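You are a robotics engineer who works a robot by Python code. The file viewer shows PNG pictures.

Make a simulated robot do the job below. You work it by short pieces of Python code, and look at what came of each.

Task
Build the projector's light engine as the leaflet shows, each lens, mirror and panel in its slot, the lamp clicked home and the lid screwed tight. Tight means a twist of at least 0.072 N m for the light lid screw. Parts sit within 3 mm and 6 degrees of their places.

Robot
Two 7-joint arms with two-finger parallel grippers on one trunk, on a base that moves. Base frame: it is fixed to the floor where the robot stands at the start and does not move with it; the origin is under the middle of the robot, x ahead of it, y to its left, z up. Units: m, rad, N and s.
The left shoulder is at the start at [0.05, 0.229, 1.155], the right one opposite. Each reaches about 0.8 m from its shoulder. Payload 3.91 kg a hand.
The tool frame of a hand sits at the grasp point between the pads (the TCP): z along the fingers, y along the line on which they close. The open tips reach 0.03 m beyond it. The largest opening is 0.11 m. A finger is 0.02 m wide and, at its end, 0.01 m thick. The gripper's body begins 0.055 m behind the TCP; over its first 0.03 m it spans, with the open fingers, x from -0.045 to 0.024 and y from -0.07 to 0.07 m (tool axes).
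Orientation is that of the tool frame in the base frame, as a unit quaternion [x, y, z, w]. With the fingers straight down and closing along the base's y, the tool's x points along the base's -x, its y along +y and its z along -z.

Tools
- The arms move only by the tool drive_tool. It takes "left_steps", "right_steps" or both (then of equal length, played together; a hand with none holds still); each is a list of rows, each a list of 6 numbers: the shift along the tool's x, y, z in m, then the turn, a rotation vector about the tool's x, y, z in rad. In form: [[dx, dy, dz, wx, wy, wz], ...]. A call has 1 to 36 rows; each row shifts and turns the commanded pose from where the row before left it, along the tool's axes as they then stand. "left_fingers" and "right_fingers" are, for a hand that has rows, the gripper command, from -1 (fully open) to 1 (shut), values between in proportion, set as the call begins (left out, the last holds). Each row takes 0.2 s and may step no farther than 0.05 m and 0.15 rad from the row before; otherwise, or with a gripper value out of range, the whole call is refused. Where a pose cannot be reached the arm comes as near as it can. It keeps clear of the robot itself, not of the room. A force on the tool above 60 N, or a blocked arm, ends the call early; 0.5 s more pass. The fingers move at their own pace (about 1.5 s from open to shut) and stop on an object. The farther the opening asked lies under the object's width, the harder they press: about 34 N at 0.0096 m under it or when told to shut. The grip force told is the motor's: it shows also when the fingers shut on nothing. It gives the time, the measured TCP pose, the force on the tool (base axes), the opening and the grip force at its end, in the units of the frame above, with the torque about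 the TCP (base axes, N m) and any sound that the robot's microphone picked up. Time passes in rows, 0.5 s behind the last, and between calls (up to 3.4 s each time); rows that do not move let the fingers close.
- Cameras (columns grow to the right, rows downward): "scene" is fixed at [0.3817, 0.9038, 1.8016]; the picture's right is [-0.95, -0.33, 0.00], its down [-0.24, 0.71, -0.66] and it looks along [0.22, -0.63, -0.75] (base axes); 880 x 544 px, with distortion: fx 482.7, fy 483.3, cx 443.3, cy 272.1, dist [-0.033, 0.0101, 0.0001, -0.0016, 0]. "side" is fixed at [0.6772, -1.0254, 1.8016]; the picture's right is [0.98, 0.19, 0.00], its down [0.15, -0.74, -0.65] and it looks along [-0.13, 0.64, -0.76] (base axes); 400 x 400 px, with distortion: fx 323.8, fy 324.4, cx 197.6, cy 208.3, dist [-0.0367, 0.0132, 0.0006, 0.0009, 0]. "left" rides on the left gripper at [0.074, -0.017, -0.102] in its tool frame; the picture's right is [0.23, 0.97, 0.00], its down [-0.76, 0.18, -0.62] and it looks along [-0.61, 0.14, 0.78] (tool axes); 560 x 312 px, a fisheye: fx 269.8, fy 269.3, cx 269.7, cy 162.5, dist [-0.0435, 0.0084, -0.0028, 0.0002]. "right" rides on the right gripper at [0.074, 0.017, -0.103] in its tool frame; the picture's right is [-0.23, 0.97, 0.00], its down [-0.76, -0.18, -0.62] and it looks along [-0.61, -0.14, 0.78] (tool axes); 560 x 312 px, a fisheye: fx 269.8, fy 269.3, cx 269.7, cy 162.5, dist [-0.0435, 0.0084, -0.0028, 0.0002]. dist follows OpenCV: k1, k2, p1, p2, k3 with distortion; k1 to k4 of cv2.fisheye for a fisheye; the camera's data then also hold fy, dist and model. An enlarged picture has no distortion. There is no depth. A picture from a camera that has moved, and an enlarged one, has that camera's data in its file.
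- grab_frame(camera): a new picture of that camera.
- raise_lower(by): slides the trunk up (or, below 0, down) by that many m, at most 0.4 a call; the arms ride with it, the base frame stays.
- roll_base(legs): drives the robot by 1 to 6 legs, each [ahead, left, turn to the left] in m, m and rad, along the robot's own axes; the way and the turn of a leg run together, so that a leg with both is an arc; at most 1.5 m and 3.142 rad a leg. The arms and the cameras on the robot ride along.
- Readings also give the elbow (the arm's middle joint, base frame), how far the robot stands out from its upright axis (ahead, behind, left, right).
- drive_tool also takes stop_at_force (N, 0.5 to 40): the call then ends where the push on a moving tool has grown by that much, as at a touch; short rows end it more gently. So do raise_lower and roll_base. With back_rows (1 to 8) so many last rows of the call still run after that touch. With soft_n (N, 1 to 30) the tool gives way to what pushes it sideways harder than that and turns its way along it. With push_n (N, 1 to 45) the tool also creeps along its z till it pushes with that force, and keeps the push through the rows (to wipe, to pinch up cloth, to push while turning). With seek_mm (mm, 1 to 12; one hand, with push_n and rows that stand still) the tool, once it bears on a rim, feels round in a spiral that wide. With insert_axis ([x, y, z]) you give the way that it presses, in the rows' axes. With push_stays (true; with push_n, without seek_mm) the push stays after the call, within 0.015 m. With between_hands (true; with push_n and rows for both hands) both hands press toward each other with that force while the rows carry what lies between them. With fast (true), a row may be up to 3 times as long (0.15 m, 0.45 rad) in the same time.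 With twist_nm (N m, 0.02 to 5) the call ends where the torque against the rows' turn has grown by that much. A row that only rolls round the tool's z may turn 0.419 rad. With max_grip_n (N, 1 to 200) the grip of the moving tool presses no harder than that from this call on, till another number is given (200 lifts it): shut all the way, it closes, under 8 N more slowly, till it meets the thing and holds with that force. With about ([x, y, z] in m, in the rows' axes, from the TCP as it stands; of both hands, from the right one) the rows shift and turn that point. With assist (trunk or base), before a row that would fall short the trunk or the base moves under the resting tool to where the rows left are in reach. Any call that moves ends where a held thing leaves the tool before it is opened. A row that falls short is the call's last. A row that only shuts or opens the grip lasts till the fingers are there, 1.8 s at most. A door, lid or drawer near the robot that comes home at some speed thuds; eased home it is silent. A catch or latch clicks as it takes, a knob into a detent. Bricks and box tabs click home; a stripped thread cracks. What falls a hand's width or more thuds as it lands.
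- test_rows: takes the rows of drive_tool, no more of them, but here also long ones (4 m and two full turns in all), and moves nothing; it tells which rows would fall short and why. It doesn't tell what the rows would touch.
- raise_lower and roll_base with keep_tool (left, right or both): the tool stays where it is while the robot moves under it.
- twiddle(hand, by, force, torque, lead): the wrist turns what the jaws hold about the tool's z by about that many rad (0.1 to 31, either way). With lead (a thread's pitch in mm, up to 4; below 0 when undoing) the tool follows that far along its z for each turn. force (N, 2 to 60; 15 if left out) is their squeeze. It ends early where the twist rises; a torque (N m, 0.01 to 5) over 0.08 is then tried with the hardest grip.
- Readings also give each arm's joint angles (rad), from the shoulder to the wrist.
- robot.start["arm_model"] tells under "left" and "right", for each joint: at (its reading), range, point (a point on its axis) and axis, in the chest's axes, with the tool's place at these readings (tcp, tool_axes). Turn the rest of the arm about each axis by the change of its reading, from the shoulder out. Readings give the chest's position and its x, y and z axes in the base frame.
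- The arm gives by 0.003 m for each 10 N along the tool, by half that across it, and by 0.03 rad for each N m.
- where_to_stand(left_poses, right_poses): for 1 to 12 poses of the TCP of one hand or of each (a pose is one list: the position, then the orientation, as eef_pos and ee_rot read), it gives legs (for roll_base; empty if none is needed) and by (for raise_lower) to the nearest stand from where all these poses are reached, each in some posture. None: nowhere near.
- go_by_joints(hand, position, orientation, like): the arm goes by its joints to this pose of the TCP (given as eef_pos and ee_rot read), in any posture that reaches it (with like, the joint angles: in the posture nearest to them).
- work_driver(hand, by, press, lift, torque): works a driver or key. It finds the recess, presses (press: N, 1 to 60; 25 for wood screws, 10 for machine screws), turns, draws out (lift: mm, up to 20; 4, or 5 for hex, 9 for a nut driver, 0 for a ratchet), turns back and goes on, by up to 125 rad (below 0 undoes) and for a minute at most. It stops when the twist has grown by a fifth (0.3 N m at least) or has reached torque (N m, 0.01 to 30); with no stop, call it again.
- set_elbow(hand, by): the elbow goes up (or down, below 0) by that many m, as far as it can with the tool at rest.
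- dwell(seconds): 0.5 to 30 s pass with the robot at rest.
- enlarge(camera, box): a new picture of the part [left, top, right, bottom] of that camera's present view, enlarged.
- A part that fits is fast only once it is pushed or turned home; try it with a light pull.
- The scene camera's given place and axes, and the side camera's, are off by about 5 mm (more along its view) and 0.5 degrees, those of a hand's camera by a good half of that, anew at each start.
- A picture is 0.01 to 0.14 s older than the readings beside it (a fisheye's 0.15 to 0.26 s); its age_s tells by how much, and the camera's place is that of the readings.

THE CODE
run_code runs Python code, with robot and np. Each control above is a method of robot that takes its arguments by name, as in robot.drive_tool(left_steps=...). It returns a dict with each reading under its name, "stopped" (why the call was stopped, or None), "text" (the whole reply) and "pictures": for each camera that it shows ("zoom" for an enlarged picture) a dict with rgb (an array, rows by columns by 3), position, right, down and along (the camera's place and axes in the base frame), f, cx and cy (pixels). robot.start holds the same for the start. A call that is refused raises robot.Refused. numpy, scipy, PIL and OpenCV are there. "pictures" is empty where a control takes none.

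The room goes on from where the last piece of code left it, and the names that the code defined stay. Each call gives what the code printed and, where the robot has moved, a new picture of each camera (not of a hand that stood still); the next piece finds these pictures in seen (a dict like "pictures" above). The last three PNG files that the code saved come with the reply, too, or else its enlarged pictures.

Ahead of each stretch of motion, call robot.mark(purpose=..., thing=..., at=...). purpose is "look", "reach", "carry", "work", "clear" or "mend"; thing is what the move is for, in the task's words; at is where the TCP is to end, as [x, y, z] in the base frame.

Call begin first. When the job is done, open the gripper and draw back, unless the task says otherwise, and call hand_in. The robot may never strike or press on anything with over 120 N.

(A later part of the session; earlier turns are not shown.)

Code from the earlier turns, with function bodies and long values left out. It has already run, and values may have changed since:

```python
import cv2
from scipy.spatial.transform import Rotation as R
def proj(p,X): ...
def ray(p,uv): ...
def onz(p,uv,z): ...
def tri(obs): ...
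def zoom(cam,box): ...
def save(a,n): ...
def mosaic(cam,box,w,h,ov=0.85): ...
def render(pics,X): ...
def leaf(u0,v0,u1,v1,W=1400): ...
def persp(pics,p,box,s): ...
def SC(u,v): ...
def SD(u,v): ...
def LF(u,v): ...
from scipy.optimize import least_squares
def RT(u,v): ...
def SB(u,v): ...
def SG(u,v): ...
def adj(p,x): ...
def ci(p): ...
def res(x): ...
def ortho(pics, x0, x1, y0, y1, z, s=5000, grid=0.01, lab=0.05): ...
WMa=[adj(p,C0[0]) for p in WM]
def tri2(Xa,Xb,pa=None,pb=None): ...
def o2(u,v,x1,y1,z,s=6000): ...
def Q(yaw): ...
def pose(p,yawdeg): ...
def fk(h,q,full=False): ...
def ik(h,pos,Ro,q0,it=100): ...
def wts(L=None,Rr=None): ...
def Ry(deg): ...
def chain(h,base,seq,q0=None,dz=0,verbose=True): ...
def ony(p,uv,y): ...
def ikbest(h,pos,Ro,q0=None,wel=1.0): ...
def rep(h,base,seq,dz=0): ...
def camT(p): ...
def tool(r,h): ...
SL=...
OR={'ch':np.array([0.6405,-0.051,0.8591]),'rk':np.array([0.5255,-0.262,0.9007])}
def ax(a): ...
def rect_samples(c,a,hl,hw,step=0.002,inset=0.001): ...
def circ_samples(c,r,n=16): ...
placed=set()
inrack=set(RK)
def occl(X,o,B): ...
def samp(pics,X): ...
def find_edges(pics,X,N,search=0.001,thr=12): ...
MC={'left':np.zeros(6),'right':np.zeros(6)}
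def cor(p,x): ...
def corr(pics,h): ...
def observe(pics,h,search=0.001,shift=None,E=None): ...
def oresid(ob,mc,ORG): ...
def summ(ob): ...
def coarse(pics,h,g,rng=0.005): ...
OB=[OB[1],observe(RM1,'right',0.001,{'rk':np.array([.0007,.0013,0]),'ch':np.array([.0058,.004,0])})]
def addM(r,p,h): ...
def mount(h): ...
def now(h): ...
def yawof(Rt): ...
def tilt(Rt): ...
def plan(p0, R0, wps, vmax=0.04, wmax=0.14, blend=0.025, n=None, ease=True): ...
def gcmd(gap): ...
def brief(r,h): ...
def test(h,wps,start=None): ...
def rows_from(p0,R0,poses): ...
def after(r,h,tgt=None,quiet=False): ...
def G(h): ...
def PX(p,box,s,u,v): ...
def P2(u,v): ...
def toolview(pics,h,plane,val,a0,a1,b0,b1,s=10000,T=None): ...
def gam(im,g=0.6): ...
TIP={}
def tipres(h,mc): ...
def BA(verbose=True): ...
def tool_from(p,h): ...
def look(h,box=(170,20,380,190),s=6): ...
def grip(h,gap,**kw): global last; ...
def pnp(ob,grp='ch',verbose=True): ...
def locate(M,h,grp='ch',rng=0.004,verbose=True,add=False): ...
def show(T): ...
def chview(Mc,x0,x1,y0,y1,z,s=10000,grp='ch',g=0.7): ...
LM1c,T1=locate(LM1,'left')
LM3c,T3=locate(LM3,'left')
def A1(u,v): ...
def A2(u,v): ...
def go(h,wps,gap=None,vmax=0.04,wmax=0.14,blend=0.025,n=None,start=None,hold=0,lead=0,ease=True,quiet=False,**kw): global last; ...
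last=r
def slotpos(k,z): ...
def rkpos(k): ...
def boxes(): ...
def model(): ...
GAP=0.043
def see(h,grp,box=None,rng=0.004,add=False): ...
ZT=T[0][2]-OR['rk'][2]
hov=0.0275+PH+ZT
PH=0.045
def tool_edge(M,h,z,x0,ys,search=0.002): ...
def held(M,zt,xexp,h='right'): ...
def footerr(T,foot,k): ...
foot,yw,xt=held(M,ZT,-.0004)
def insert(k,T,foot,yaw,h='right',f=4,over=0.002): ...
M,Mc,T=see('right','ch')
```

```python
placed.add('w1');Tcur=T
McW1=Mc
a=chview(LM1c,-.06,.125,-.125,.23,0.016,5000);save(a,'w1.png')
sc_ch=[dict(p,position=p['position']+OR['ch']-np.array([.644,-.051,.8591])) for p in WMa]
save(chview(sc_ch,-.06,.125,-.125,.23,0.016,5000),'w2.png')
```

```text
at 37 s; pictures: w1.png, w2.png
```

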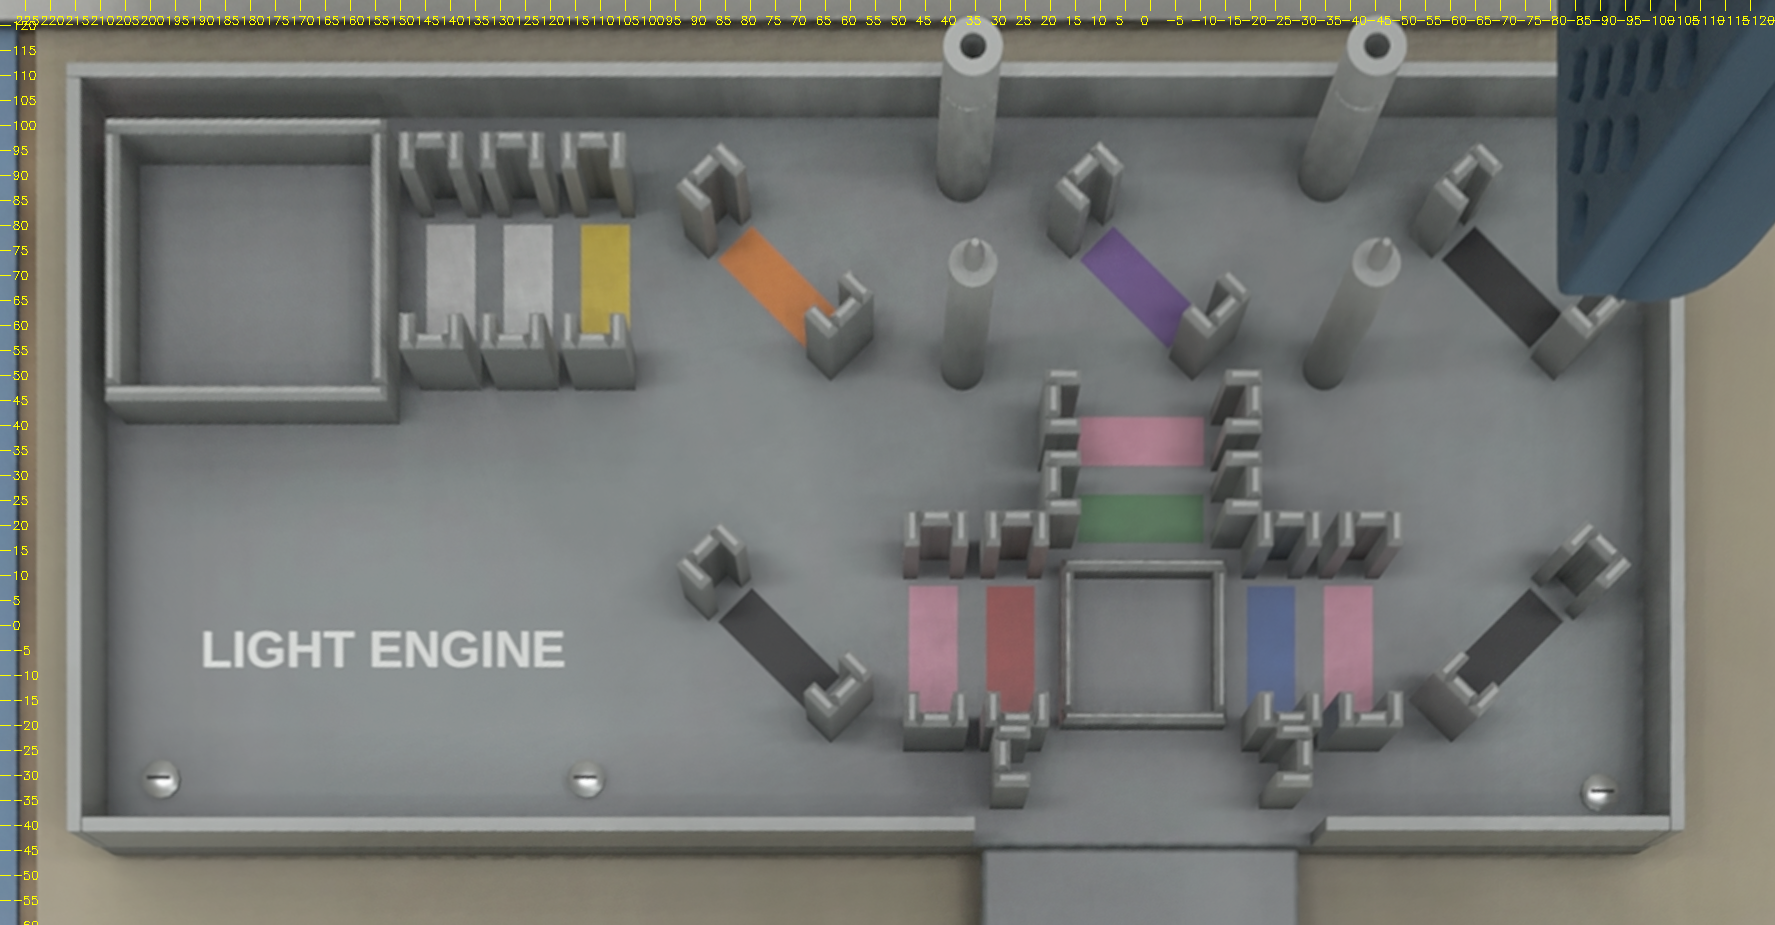

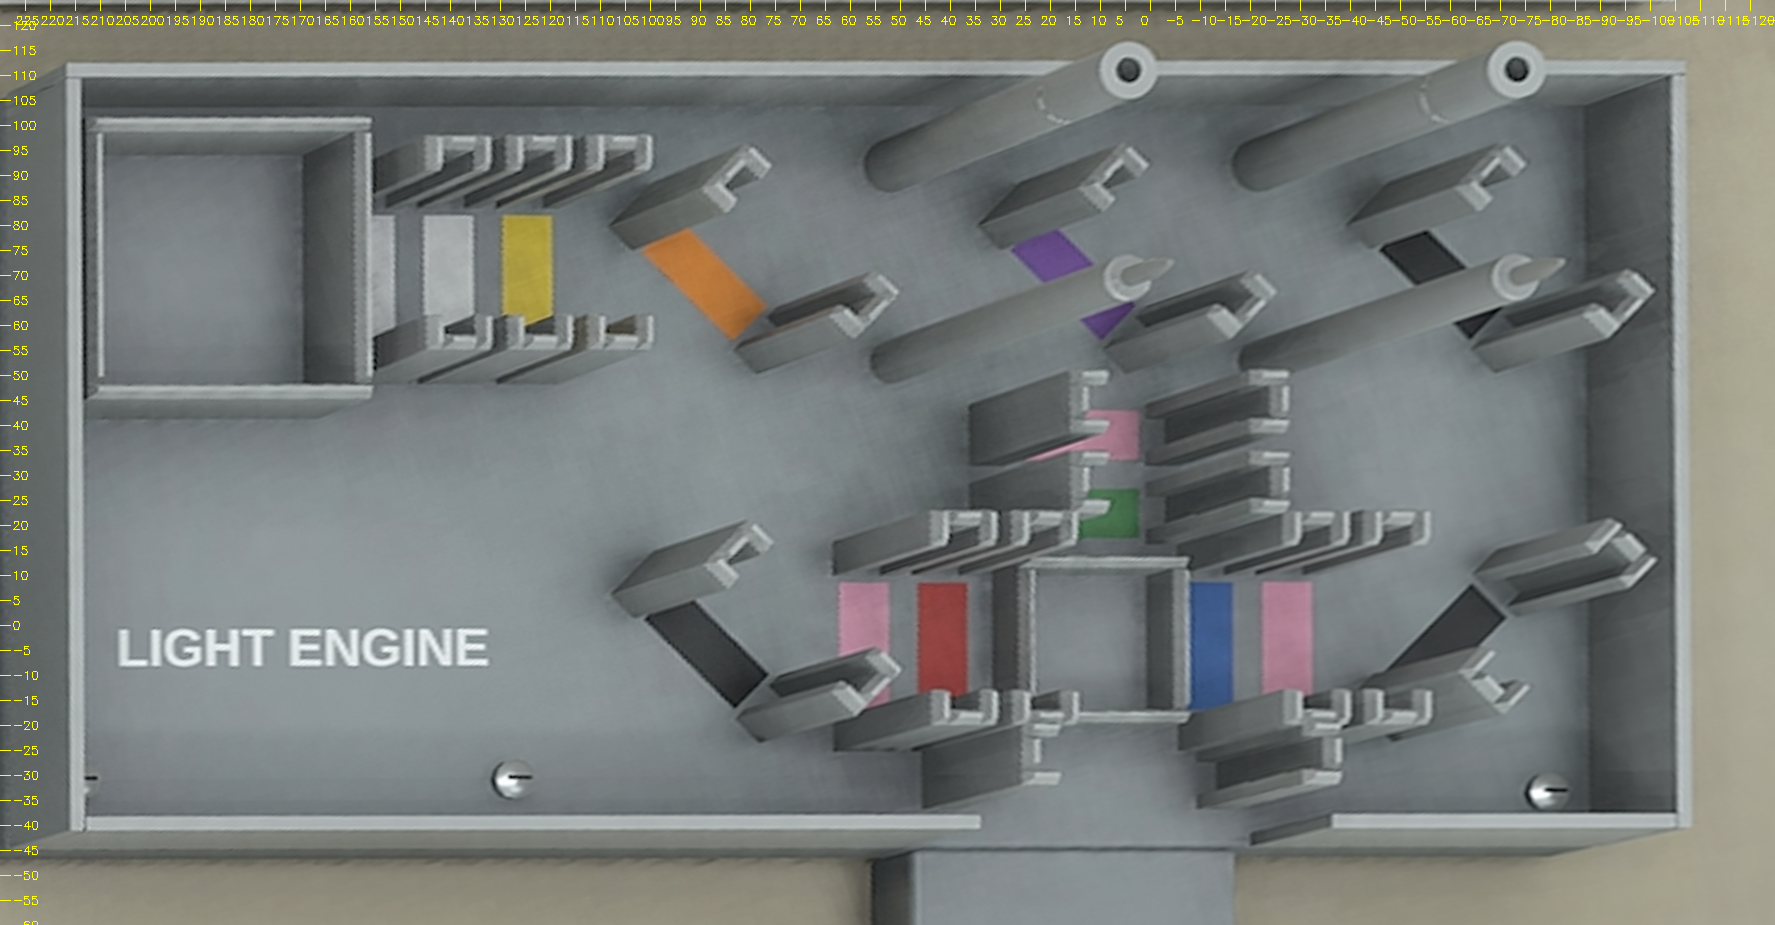

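```python
XE=[]
for nm,axis,val,rngs in (('fo',0,-.041,[(-.10,-.038),(.038,.21)]),('fi',0,-.038,[(-.10,-.038),(.038,.21)]),('bo',0,.1127,[(-.10,.21)]),('bi',0,.1097,[(-.10,.21)]),('ro',1,-.107,[(-.036,.108)]),('ri',1,-.104,[(-.036,.108)]),('lo',1,.2167,[(-.036,.108)]),('li',1,.2137,[(-.036,.108)])):
    ts=np.concatenate([np.arange(a,b,0.005) for a,b in rngs]);N=np.zeros((len(ts),3));N[:,axis]=1
    X=np.zeros((len(ts),3));X[:,axis]=val;X[:,1-axis]=ts;X[:,2]=.016
    out=[]
    for pics in (LM1c,LM3c,McW1):
        d,ok,st=find_edges(pics,X+OR['ch'],N,0.001);out.append((round(float(np.median(d[ok]))*1000,2),int(ok.sum())) if ok.sum()>3 else None)
    print(nm,out)
    X[:,axis]+=out[0][0]/1000
    XE+=[('ch','wall',p,n) for p,n in zip(X,N)]
im=chview(LM1c,-.01,.012,.115,.2,0,10000,g=1).astype(np.float32);im=cv2.GaussianBlur(im[:,:,2],(0,0),1.5)
gx=cv2.Sobel(im,cv2.CV_32F,1,0);gy=cv2.Sobel(im,cv2.CV_32F,0,1);ed=cv2.Canny(gx.astype(np.int16),gy.astype(np.int16),60,100,L2gradient=True);ed[:35]=0;ed[:,:45]=0
vv,uu=np.nonzero(ed);idx=np.random.default_rng(0).choice(len(uu),90,replace=False);vv=vv[idx];uu=uu[idx]
X=np.stack([.012-vv/1e4,.2-uu/1e4,0*uu],1);N=np.stack([-gy[vv,uu],-gx[vv,uu],0*uu],1);N/=np.linalg.norm(N,axis=1,keepdims=True)
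d,ok,st=find_edges(LM1c,X+OR['ch'],N,0.0003);X=X+d[:,None]*N
d2,ok2,st=find_edges(McW1,X+OR['ch'],N,0.0004);print('text',ok.sum(),np.median(abs(d2[ok&ok2]))*1000)
XE+=[('ch','text',p,n) for p,n in zip(X[ok],N[ok])]
_model1=model
def model():
    E=_model1()+XE
    if 'lid' not in placed:
        for y in (.0375,-.0375): E+=[('ch','postO',p,n) for p,n in circ_samples(np.array([.098,y,.048]),.0055)]
    return E
_boxes1=boxes
def boxes():
    B=_boxes1();o=OR['ch']
    B+=[(o+[-.0395,.125,.0075],0,np.array([.0012,.09,.0075])),(o+[-.0395,-.071,.0075],0,np.array([.0012,.036,.0075])),(o+[.1112,.055,.0075],0,np.array([.0012,.16,.0075])),(o+[.036,-.1055,.0075],0,np.array([.075,.0012,.0075]))]
    for k in placed:
        if k in SL: B.append((o+[SL[k][0],SL[k][1],.0225],SL[k][2],np.array([.0188,.0038,.0235])))
    return B
M,Mc,T=see('right','ch');footerr(T,foot,'w1')
def leave_and_reach(T,thing_old,k,thing,xo=0.0):
    tg=OR['rk']+rkpos(k)+[xo,0,.016]
    robot.mark(purpose='clear',thing=thing_old,at=[float(v) for v in T[0]])
    grip('right',GAP)
    robot.mark(purpose='reach',thing=thing,at=[float(v) for v in tg])
    up=np.array([T[0][0],T[0][1],OR['ch'][2]+.128])
    go('right',[(up,T[1]),(tg+[0,0,.072],Ry(180)),(tg+[0,0,.036],Ry(180))],start=T,vmax=0.04,blend=0.02,hold=2)
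    return tg
tg=leave_and_reach(T,'white lens array','wA','second white lens array')
M,Mc,T=see('right','rk',add=True)
save(persp(M,G('right'),[60,0,420,170],3),'w1.png')
```

```text
fo [(-0.04, 48), (0.15, 21), (0.37, 16)]
fi [(-0.33, 48), (-0.1, 22), (0.18, 21)]
bo [(-0.07, 57), (0.01, 43), (0.02, 34)]
bi [(0.12, 56), (0.22, 45), (0.27, 32)]
ro [(0.24, 21), None, None]
ri [(-0.04, 21), (0.18, 14), None]
lo [(0.03, 29), (0.05, 14), (-0.11, 7)]
li [(0.23, 29), (0.3, 13), (0.04, 9)]
text 90 0.09143939979397579
pnp 361 [-0.63 -0.86  0.9   2.28  3.3  -0.08] mad 0.059
  tool in ch [ 74.81 142.38  61.26] yaw 90.03 tilt [-0.14  0.12]
  foot off slot [-0.54  0.22  0.7 ]
right t 37.2 stopped None pos [0.7206, 0.0938, 0.9215] F [-0.3, 0.0, 0.3] T [0.0, 0.0, 0.0] gap 0.043 grip 0.0 q [1.511, -0.164, -1.656, 0.738, -1.55, 1.475, 2.475]
    ["right joints allow a turn about the tool's z of: [0.524, -5.411]"]
   at [0.7213 0.0942 0.9223] yaw 89.92 tilt [0.03 0.21]
right t 40.8 stopped None pos [0.6461, -0.2623, 0.9531] F [0.8, 0.3, 0.9] T [0.02, 0.0, 0.0] gap 0.043 grip 0.1 q [1.546, 0.981, -1.592, 1.702, -1.585, 1.527, 0.723]
    ["right joints allow a turn about the tool's z of: [2.269, -3.665]"]
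   at [ 0.6464 -0.2635  0.9543] yaw 179.84 tilt [0.06 0.38] err mm [-0.83 -1.84  3.04] rot mrad [ 6.6 -1.1 -2.9]
pnp 270 [-1.07 -1.5   2.81  2.64 -0.19 -2.65] mad 0.066
  tool in rk [119.13  -0.67  51.71] yaw 179.95 tilt [0.23 0.44]
at 41 s; pictures: scene, right, side, w1.png
```

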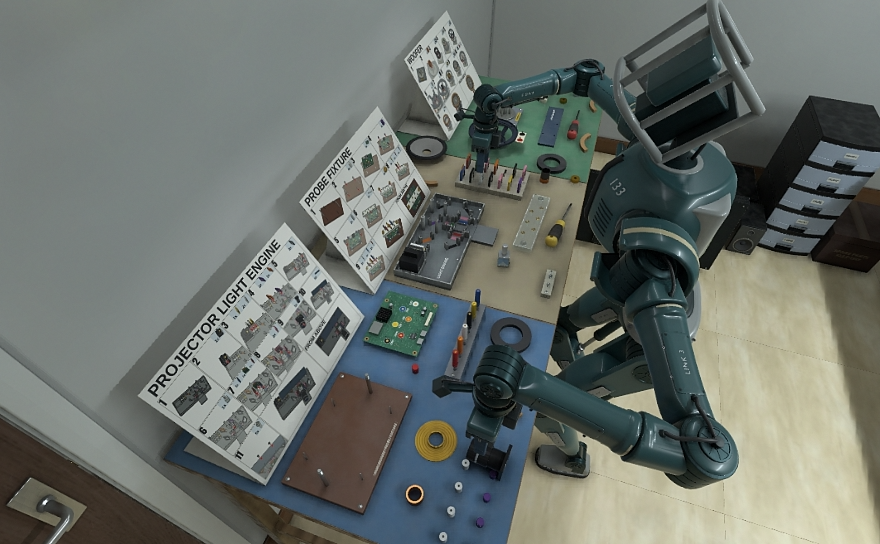

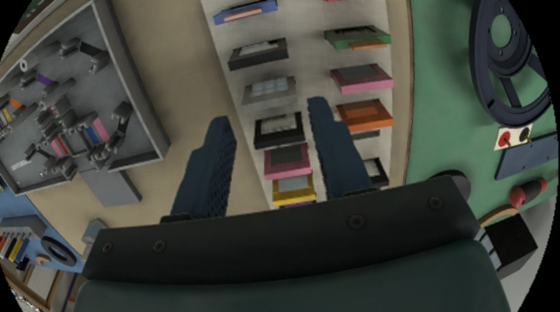

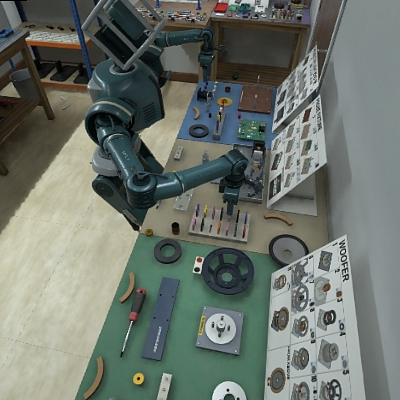

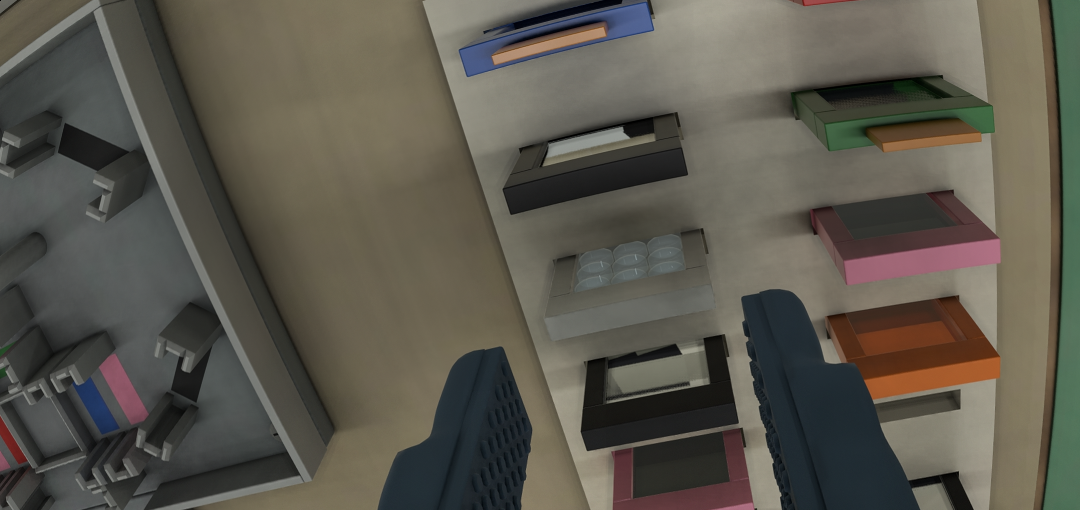

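```python
def pick(T,k,tg):
    global ZT,XE0
    go('right',[(tg,Ry(180))],start=T,vmax=0.02,blend=0.006,hold=2)
    M,Mc,T=see('right','rk');e=T[0]-tg
    assert abs(e[1])<0.0013 and abs(e[0])<0.0015 and abs(e[2])<0.002,e
    r=grip('right',0.0);assert 0.0335<r['right_finger_gap']<0.0365
    M,Mc,T=see('right','rk')
    pl=T[1].T@(OR['rk']+rkpos(k)-T[0]);ZT=pl[2];XE0=pl[0];print('  plate top in tool',(pl*1000).round(2))
    inrack.discard(k);return T
def carry(T,s,yaw,thing,zfoot=0.031,via=None):
    global foot
    foot=np.array([XE0,.0002,ZT+PH]);Rm=Ry(yaw)
    robot.mark(purpose='carry',thing=thing,at=[float(v) for v in slotpos(s,0)-Rm@foot])
    go('right',[(T[0]+[0,0,.09],T[1]),(slotpos(s,.088)-Rm@foot,Rm),(slotpos(s,zfoot)-Rm@foot,Rm)],start=T,vmax=0.04,hold=2)
    M,Mc,T=see('right','ch',add=True)
    foot,yw,xt=held(M,ZT,XE0);f=footerr(T,foot,s)
    save(persp(M,G('right'),[160,0,400,170],4),'w1.png')
    return T,f
T=pick(T,'wA',tg)
T,f=carry(T,'w2',90,'second white lens array')
```

```text
right t 41.9 stopped None pos [0.6468, -0.2614, 0.9168] F [-0.6, -0.4, -0.8] T [-0.01, -0.04, -0.02] gap 0.043 grip 0.1 q [1.527, 0.962, -1.667, 1.686, -1.613, 1.447, 0.73]
    ["right joints allow a turn about the tool's z of: [2.269, -3.665]"]
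   at [ 0.647  -0.2603  0.9186] yaw 179.84 tilt [-0.17 -0.12] err mm [-0.23  1.31  3.38] rot mrad [-2.1  3.  -2.9]
pnp 187 [-1.26 -0.62 -1.77  4.51 -2.54 -5.8 ] mad 0.149
  tool in rk [122.13   2.4   20.03] yaw -180.00 tilt [0.15 0.13]
Traceback (most recent call last):
  File "code48", line 19, in <module>
    T=pick(T,'wA',tg)
  File "code48", line 5, in pick
    assert abs(e[1])<0.0013 and abs(e[0])<0.0015 and abs(e[2])<0.002,e
           ^^^^^^^^^^^^^^^^^^^^^^^^^^^^^^^^^^^^^^^^^^^^^^^^^^^^^^^^^
AssertionError: [0.00213203 0.00240449 0.00403215]
at 42 s; pictures: scene, right, side, 567_zoom.png, 568_zoom.png, 569_zoom.png
```

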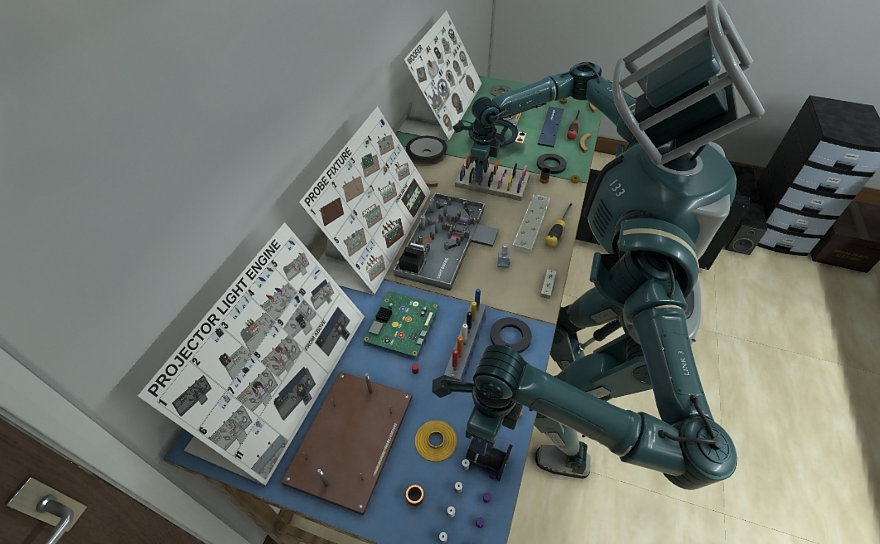

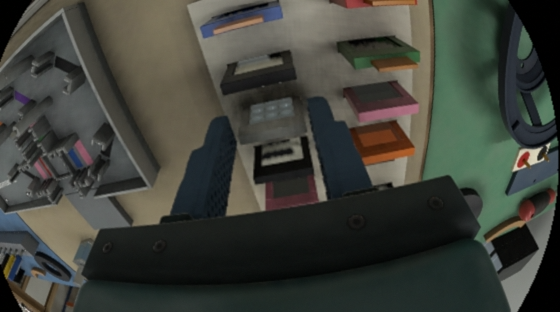

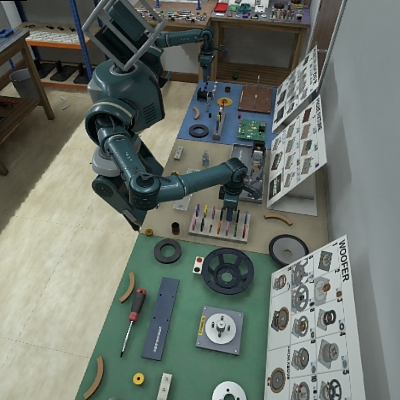

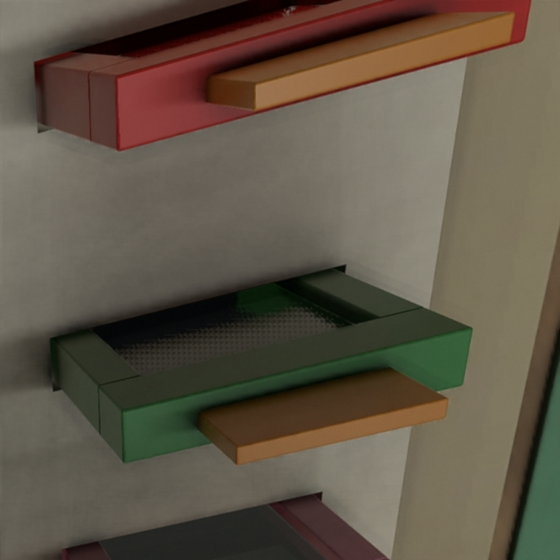

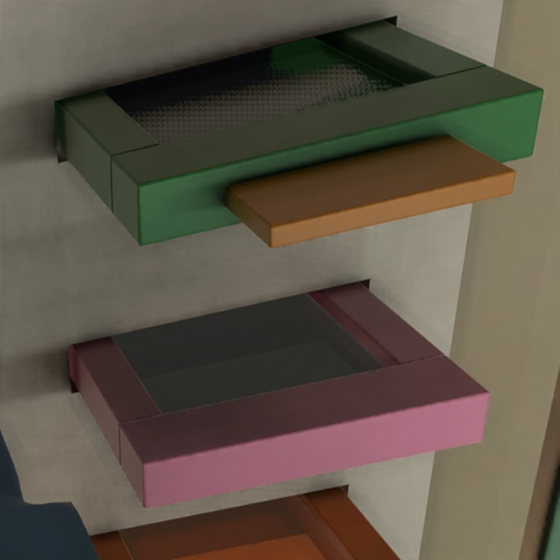

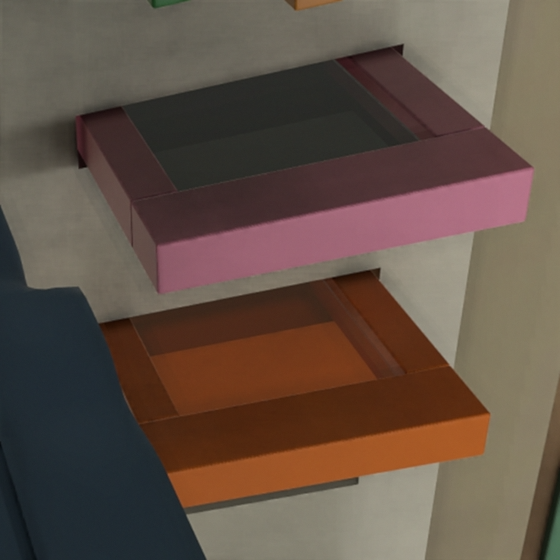

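```python
def grip_occl(X,p,h,heldplate):
    t,Rt=tool_from_c(p,h);gap=last[h+'_finger_gap']
    Xl=(X-t)@Rt;o=Rt.T@(p['position']-t)
    B=[(np.array([0,s*(gap/2+.006),.017]),0,np.array([.0115,.0068,.0145])) for s in (1,-1)]
    B+=[(np.array([0,s*(gap/2+.0085),-.026]),0,np.array([.0125,.0095,.031])) for s in (1,-1)]
    B+=[(np.array([-.01,0,-.07]),0,np.array([.036,.072,.0165]))]
    if heldplate is not None: B+=heldplate
    return occl(Xl,o,B)
def tool_from_c(pc,h):
    c,Rc=camT(pc);t,Rm=mount(h);Rt=Rc@R.from_rotvec(MC[h][3:]).as_matrix().T@Rm.T
    return c+Rc@TIP[h]-Rt[:,2]*.03,Rt
HELD={'left':None,'right':None}
BIAS={}
def observe2(M,h,dx,E,search,thr=12):
    pc=[cor(p,MC[h]+dx) for p in M];o=pc[0]['position']
    for a,b_ in zip(M,pc):
        if 'g' not in a: a['g']=cv2.GaussianBlur(a['rgb'].astype(np.float32),(0,0),1.0)
        b_['g']=a['g']
    Xl=np.array([e[2] for e in E]);N=np.array([e[3] for e in E]);g=np.array([e[0] for e in E]);nm=np.array([e[1] for e in E])
    X=Xl+np.array([OR[k] for k in g]);B=boxes()
    vis=~(occl(X+N*.0006,o,B)|occl(X-N*.0006,o,B)|grip_occl(X,pc[0],h,HELD[h]))
    X,Xl,N,g,nm=X[vis],Xl[vis],N[vis],g[vis],nm[vis]
    d,ok,st=find_edges(pc,X,N,search,thr)
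    Xo=X+d[:,None]*N;c,Rc=camT(pc[0]);dirs=(Xo-c)@Rc
    return dict(h=h,T=camT(M[0]),dirs=dirs[ok],Xl=Xl[ok],N=N[ok],g=g[ok],name=nm[ok],d=d[ok])
def pnp2(ob,x0,xp,sg=1e-4):
    def f(x):
        e=oresid(ob,MC[ob['h']]+x,OR)/sg
        return np.r_[np.sign(e)*np.sqrt(np.log1p(e*e))*.6,(x-xp)/np.array([.0015]*3+[.003]*3)]
    return least_squares(f,x0,x_scale=1e-3).x
def locate(M,h,grp='ch',rng=0.004,verbose=True,add=False,expect=None):
    E=[e for e in model() if e[0]==grp];c,Rc=camT(M[0]);b0=BIAS.get((h,grp),np.zeros(6))
    starts=[b0]
    if expect is not None:
        t,Rt=tool_from_c(cor(M[0],MC[h]+b0),h);starts.append(b0+np.r_[Rc.T@(expect-t),0,0,0])
    for dz in (0,-.002,.002):
        x=b0+np.r_[Rc.T@np.array([0,0,dz]),0,0,0];keep=MC[h].copy();MC[h]=keep+x
        sh=coarse(M,h,grp,0.003);MC[h]=keep;starts.append(x-np.r_[Rc.T@sh,0,0,0])
    res=[]
    for x in starts:
        for search,sg in ((.0012,3e-4),(.0006,1e-4),(.0004,1e-4)):
            ob=observe2(M,h,x,E,search)
            if len(ob['d'])<10: break
            x=pnp2(ob,x,b0,sg)
        else:
            e=abs(oresid(ob,MC[h]+x,OR));res.append((np.exp(-(e/1.2e-4)**2).sum(),x,ob,np.median(e)))
    res.sort(key=lambda v:-v[0]);sc_,dx,ob,mad=res[0]
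    if verbose: print('  pnp n',len(ob['d']),(dx*1000).round(1),'mad %.3f'%(mad*1000),'scores',[int(v[0]) for v in res])
    if add: OB.append(ob)
    BIAS[(h,grp)]=0.7*b0+0.3*dx
    Mc=[cor(p,MC[h]+dx) for p in M]
    return Mc,tool_from_c(Mc[0],h)
def see(h,grp,box=None,add=False,expect=None):
    box=box or ([0,0,430,170] if grp=='ch' else [60,0,420,170])
    M=mosaic(h,box,90,90);Mc,T=locate(M,h,grp,add=add,expect=expect)
    print('  tool in',grp,((T[0]-OR[grp])*1000).round(2),'yaw %.2f'%yawof(T[1]),'tilt',tilt(T[1]))
    return M,Mc,T
BIAS[('right','rk')]=np.array([-1,-1.4,2.4,2.6,0,-1.5])/1000;BIAS[('right','ch')]=np.array([0,-.3,1.6,2.8,1,.3])/1000
import time;t0=time.time()
M,Mc,T=see('right','rk',expect=tg);print(time.time()-t0)
save(gam(toolview(M,'right','z',T[0][2]-OR['rk'][2],-.04,.04,-.02,.02)),'w1.png')
```

```text
pnp n 247 [-0.1 -1.7  2.4  1.8  2.3  1. ] mad 0.054 scores [162, 162, 162, 162, 162]
  tool in rk [119.76   1.11  16.28] yaw 179.87 tilt [-0.1  -0.28]
21.761722803115845
at 42 s; pictures: w1.png
```

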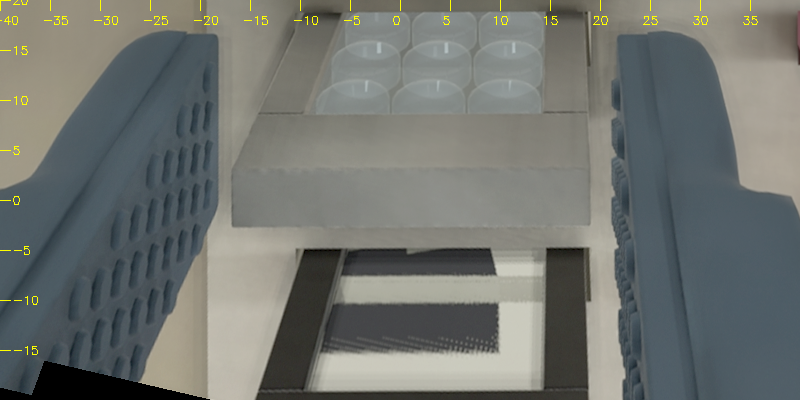

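```python
import datetime;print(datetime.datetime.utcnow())
def locate(M,h,grp='ch',rng=0.004,verbose=True,add=False,expect=None):
    E=[e for e in model() if e[0]==grp];c,Rc=camT(M[0]);b0=BIAS.get((h,grp),np.zeros(6))
    def starts():
        yield b0
        if expect is not None:
            t,Rt=tool_from_c(cor(M[0],MC[h]+b0),h);yield b0+np.r_[Rc.T@(expect-t),0,0,0]
        for dz in (0,-.002,.002):
            x=b0+np.r_[Rc.T@np.array([0,0,dz]),0,0,0];keep=MC[h].copy();MC[h]=keep+x
            try: sh=coarse(M,h,grp,0.003)
            finally: MC[h]=keep
            yield x-np.r_[Rc.T@sh,0,0,0]
    res=[]
    for x in starts():
        for search,sg in ((.0015,3e-4),(.0006,1e-4),(.0004,1e-4)):
            ob=observe2(M,h,x,E,search)
            if len(ob['d'])<10: break
            x=pnp2(ob,x,b0,sg)
        else:
            e=abs(oresid(ob,MC[h]+x,OR));res.append((np.exp(-(e/1.2e-4)**2).sum(),x,ob,np.median(e)))
            res.sort(key=lambda v:-v[0])
            if len(res)>1 and np.abs(res[0][1]-res[1][1])[:3].max()<2e-4 and res[0][3]<9e-5: break
    sc_,dx,ob,mad=res[0]
    if verbose: print('  pnp n',len(ob['d']),(dx*1000).round(1),'mad %.3f'%(mad*1000),'scores',[int(v[0]) for v in res])
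    if add: OB.append(ob)
    BIAS[(h,grp)]=0.7*b0+0.3*dx
    Mc=[cor(p,MC[h]+dx) for p in M]
    return Mc,tool_from_c(Mc[0],h)
def mix(Ta,Tb,g,gr=None):
    gr=g if gr is None else gr
    return Ta[0]+g*(Tb[0]-Ta[0]),R.from_rotvec(gr*R.from_matrix(Tb[1]@Ta[1].T).as_rotvec()).as_matrix()@Ta[1]
def setheld(): HELD['right']=[(np.array([XE0,0,ZT+.0175]),0,np.array([.0038,.019,.0285]))]
def close_on(k,tg):
    global ZT,XE0
    r=grip('right',0.0);assert 0.0335<r['right_finger_gap']<0.0365
    M,Mc,T=see('right','rk',expect=tg)
    pl=T[1].T@(OR['rk']+rkpos(k)-T[0]);ZT=pl[2];XE0=pl[0];print('  plate top in tool',(pl*1000).round(2))
    inrack.discard(k);setheld();return T
def pick(T,k,tg):
    go('right',[(tg,Ry(180))],start=mix((tg+[0,0,.036],Ry(180)),T,0.6,0.4),vmax=0.02,blend=0.006,hold=2,quiet=True)
    M,Mc,T=see('right','rk',expect=tg);e=T[0]-tg
    save(gam(toolview(M,'right','z',T[0][2]-OR['rk'][2],-.04,.04,-.02,.02)),'w1.png')
    assert abs(e[1])<0.0016 and abs(e[0])<0.0016 and abs(e[2])<0.002,e
    return close_on(k,tg)
def carry(T,s,yaw,thing,zfoot=0.031):
    global foot,TH
    foot=np.array([XE0,.0002,ZT+PH]);Rm=Ry(yaw);TH=(slotpos(s,zfoot)-Rm@foot,Rm)
    robot.mark(purpose='carry',thing=thing,at=[float(v) for v in slotpos(s,0)-Rm@foot])
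    go('right',[(T[0]+[0,0,.09],T[1]),(slotpos(s,.088)-Rm@foot,Rm),TH],start=T,vmax=0.04,hold=2)
    M,Mc,T=see('right','ch',add=True,expect=TH[0])
    save(persp(M,G('right'),[160,0,400,170],4),'w1.png')
    foot,yw,xt=held(M,ZT,XE0);f=footerr(T,foot,s)
    return T,f
T=close_on('wA',tg)
T,f=carry(T,'w2',90,'second white lens array')
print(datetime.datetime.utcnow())
```

```text
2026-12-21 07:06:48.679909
right t 42.9 stopped None pos [0.6467, -0.2615, 0.9167] F [1.1, 0.0, 1.0] T [0.0, -0.01, -0.02] gap 0.0348 grip 34.0 q [1.527, 0.962, -1.667, 1.686, -1.613, 1.447, 0.73]
    ["right joints allow a turn about the tool's z of: [2.269, -3.665]"]
   at [ 0.6469 -0.2603  0.9185] yaw 179.83 tilt [-0.17 -0.12]
  pnp n 246 [ 0.2 -1.5  2.4  3.6  1.9  0.9] mad 0.065 scores [155, 155]
  tool in rk [119.59   0.91  16.16] yaw 179.86 tilt [ 0.01 -0.29]
  plate top in tool [ 0.41  0.83 16.16]
right t 46.9 stopped None pos [0.7246, 0.0777, 0.9525] F [1.2, -0.3, 0.6] T [0.01, -0.01, 0.02] gap 0.0348 grip 34.1 q [1.576, -0.108, -1.648, 0.808, -1.511, 1.524, 2.482]
    ["right joints allow a turn about the tool's z of: [0.524, -5.411]"]
   at [0.7237 0.0776 0.9529] yaw 90.06 tilt [-0.3  -0.21] err mm [ 1.77 -1.21  1.04] rot mrad [-3.7  5.2  1.1]
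  pnp n 392 [ 0.8  0.   1.6  1.6  2.  -0.5] mad 0.058 scores [250, 250]
  tool in ch [ 76.08 127.29  91.83] yaw 90.16 tilt [-0.39 -0.28]
  held: foot x 0.18 (n 17, mad 0.006) yaw 0.14 deg, top x 0.51 (n 8)
  foot off slot [ 0.47 -0.2  30.67]
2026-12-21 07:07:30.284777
at 47 s; pictures: scene, right, side, w1.png
```

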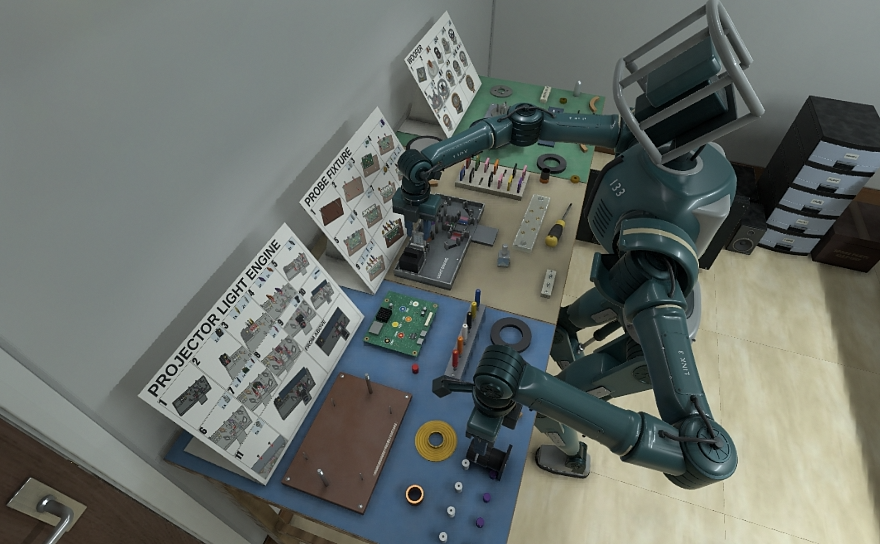

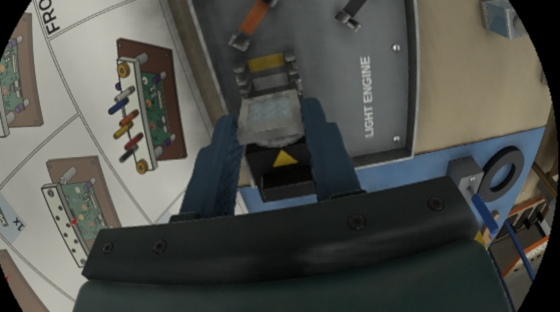

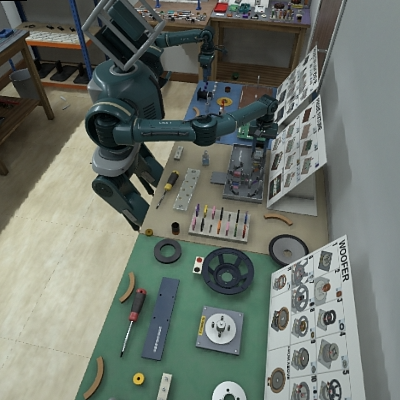

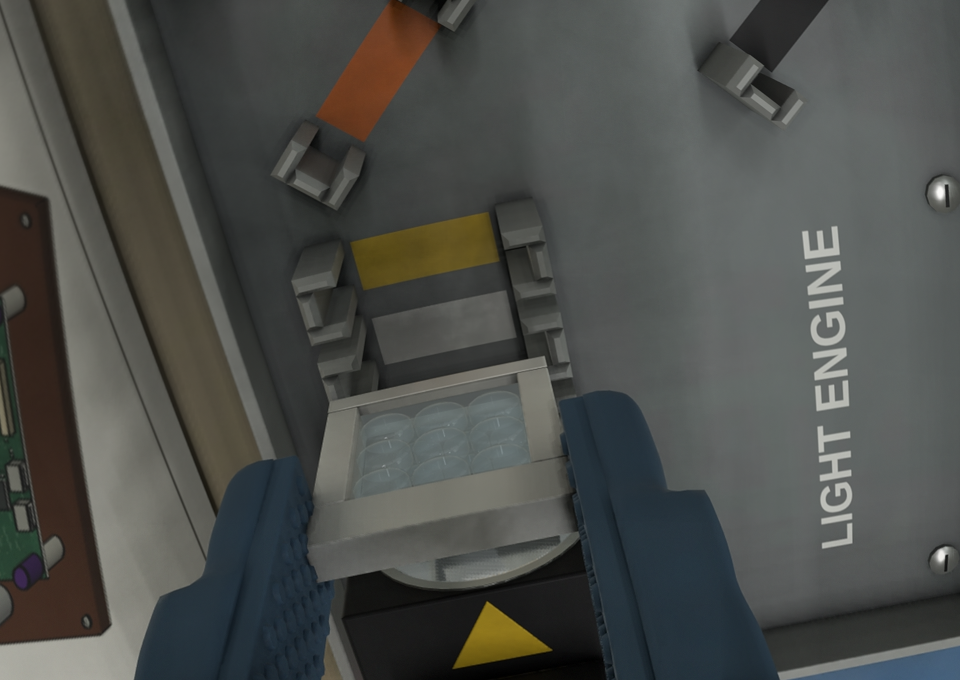

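```python
def put(T,s,yaw):
    Rm=Ry(yaw);st=mix(TH,T,0.85,0.6)
    r=go('right',[(slotpos(s,.0255)-Rm@foot,Rm),(slotpos(s,-.002)-Rm@foot,Rm)],start=st,vmax=0.005,ease=False,stop_at_force=4,hold=2,quiet=True)
    print('  put: t',r['time'],'F',r['right_force'],str(r['stopped'])[:20],[l for l in r['text'].split('\n') if 'heard' in l])
    M,Mc,T=see('right','ch');f=footerr(T,foot,s)
    save(persp(M,G('right'),[200,20,340,150],4),'w2.png')
    assert f[2]<0.0015 and np.abs(f[:2]).max()<0.0012,f
    placed.add(s);HELD['right']=None
    return T
def leave_and_reach(T,thing_old,k,thing,xo=0.0):
    tg=OR['rk']+rkpos(k)+[xo,0,.016]
    robot.mark(purpose='clear',thing=thing_old,at=[float(v) for v in T[0]])
    r=robot.drive_tool(right_steps=[[0.]*6],right_fingers=gcmd(GAP));assert r['right_finger_gap']>0.041
    robot.mark(purpose='reach',thing=thing,at=[float(v) for v in tg])
    up=np.array([T[0][0],T[0][1],OR['ch'][2]+.128])
    go('right',[(up,T[1]),(tg+[0,0,.072],Ry(180)),(tg+[0,0,.036],Ry(180))],start=T,vmax=0.04,blend=0.02,hold=2,quiet=True)
    print('  reach: stopped',last['stopped'],last['right_force'],[l for l in last['text'].split('\n') if 'heard' in l or 'short' in l])
    assert last['stopped'] is None
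    M,Mc,T=see('right','rk',add=True,expect=tg+[0,0,.036])
    return T,tg
T=put(T,'w2',90)
T,tg=leave_and_reach(T,'second white lens array','yellow','yellow lens')
T=pick(T,'yellow',tg)
T,f=carry(T,'yellow',90,'yellow lens')
```

```text
put: t 49.0 F [0.4, 0.5, 0.7] stopped in row 8 (ri []
  pnp n 341 [-0.1  0.4  2.1  3.9  2.9  2.5] mad 0.055 scores [221, 221]
  tool in ch [ 75.29 127.26  61.91] yaw 90.11 tilt [-0.13  0.01]
  foot off slot [-0.04  0.09  0.75]
  reach: stopped None [-0.7, 0.5, 0.9] []
  pnp n 290 [-0.5 -2.   1.   3.1  2.6 -2.5] mad 0.049 scores [202, 202]
  tool in rk [27.8  -0.45 50.55] yaw -179.72 tilt [0.55 0.16]
  pnp n 236 [ 0.1 -1.8  2.1  1.1  1.8 -0.4] mad 0.053 scores [164, 164]
  tool in rk [30.68 -0.52 14.06] yaw -179.91 tilt [-0.07 -0.01]
right t 55.0 stopped None pos [0.5573, -0.2628, 0.9139] F [0.1, 1.0, 0.9] T [-0.04, 0.02, -0.01] gap 0.0347 grip 34.0 q [1.497, 1.182, -1.674, 2.056, -1.674, 1.435, 0.881]
    ["right joints allow a turn about the tool's z of: [2.094, -3.84]"]
   at [ 0.5576 -0.2616  0.9157] yaw -179.99 tilt [-0.12  0.08]
  pnp n 228 [ 0.5 -1.5  1.8  2.5  0.5 -0.6] mad 0.053 scores [163, 163]
  tool in rk [30.6 -0.6 14. ] yaw -179.95 tilt [0.02 0.05]
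  plate top in tool [-0.6  -0.59 14.  ]
right t 58.9 stopped None pos [0.7211, 0.0632, 0.9493] F [0.3, -0.2, 0.6] T [-0.01, 0.0, 0.01] gap 0.0347 grip 33.9 q [1.587, -0.054, -1.669, 0.885, -1.503, 1.503, 2.51]
    ["right joints allow a turn about the tool's z of: [0.524, -5.411]"]
   at [0.7232 0.0654 0.9516] yaw 89.68 tilt [ 0.36 -0.11] err mm [1.28 3.58 1.95] rot mrad [-1.9 -6.3 -5.6]
  pnp n 379 [-0.8 -0.2  1.9  4.8  5.5  1.2] mad 0.073 scores [233, 233, 120]
  tool in ch [ 76.75 114.43  89.98] yaw 89.82 tilt [ 0.01 -0.31]
  held: foot x -0.94 (n 17, mad 0.007) yaw -0.14 deg, top x -0.49 (n 4)
  foot off slot [ 1.56  4.05 30.98]
at 59 s; pictures: scene, right, side, w2.png, w1.png
```

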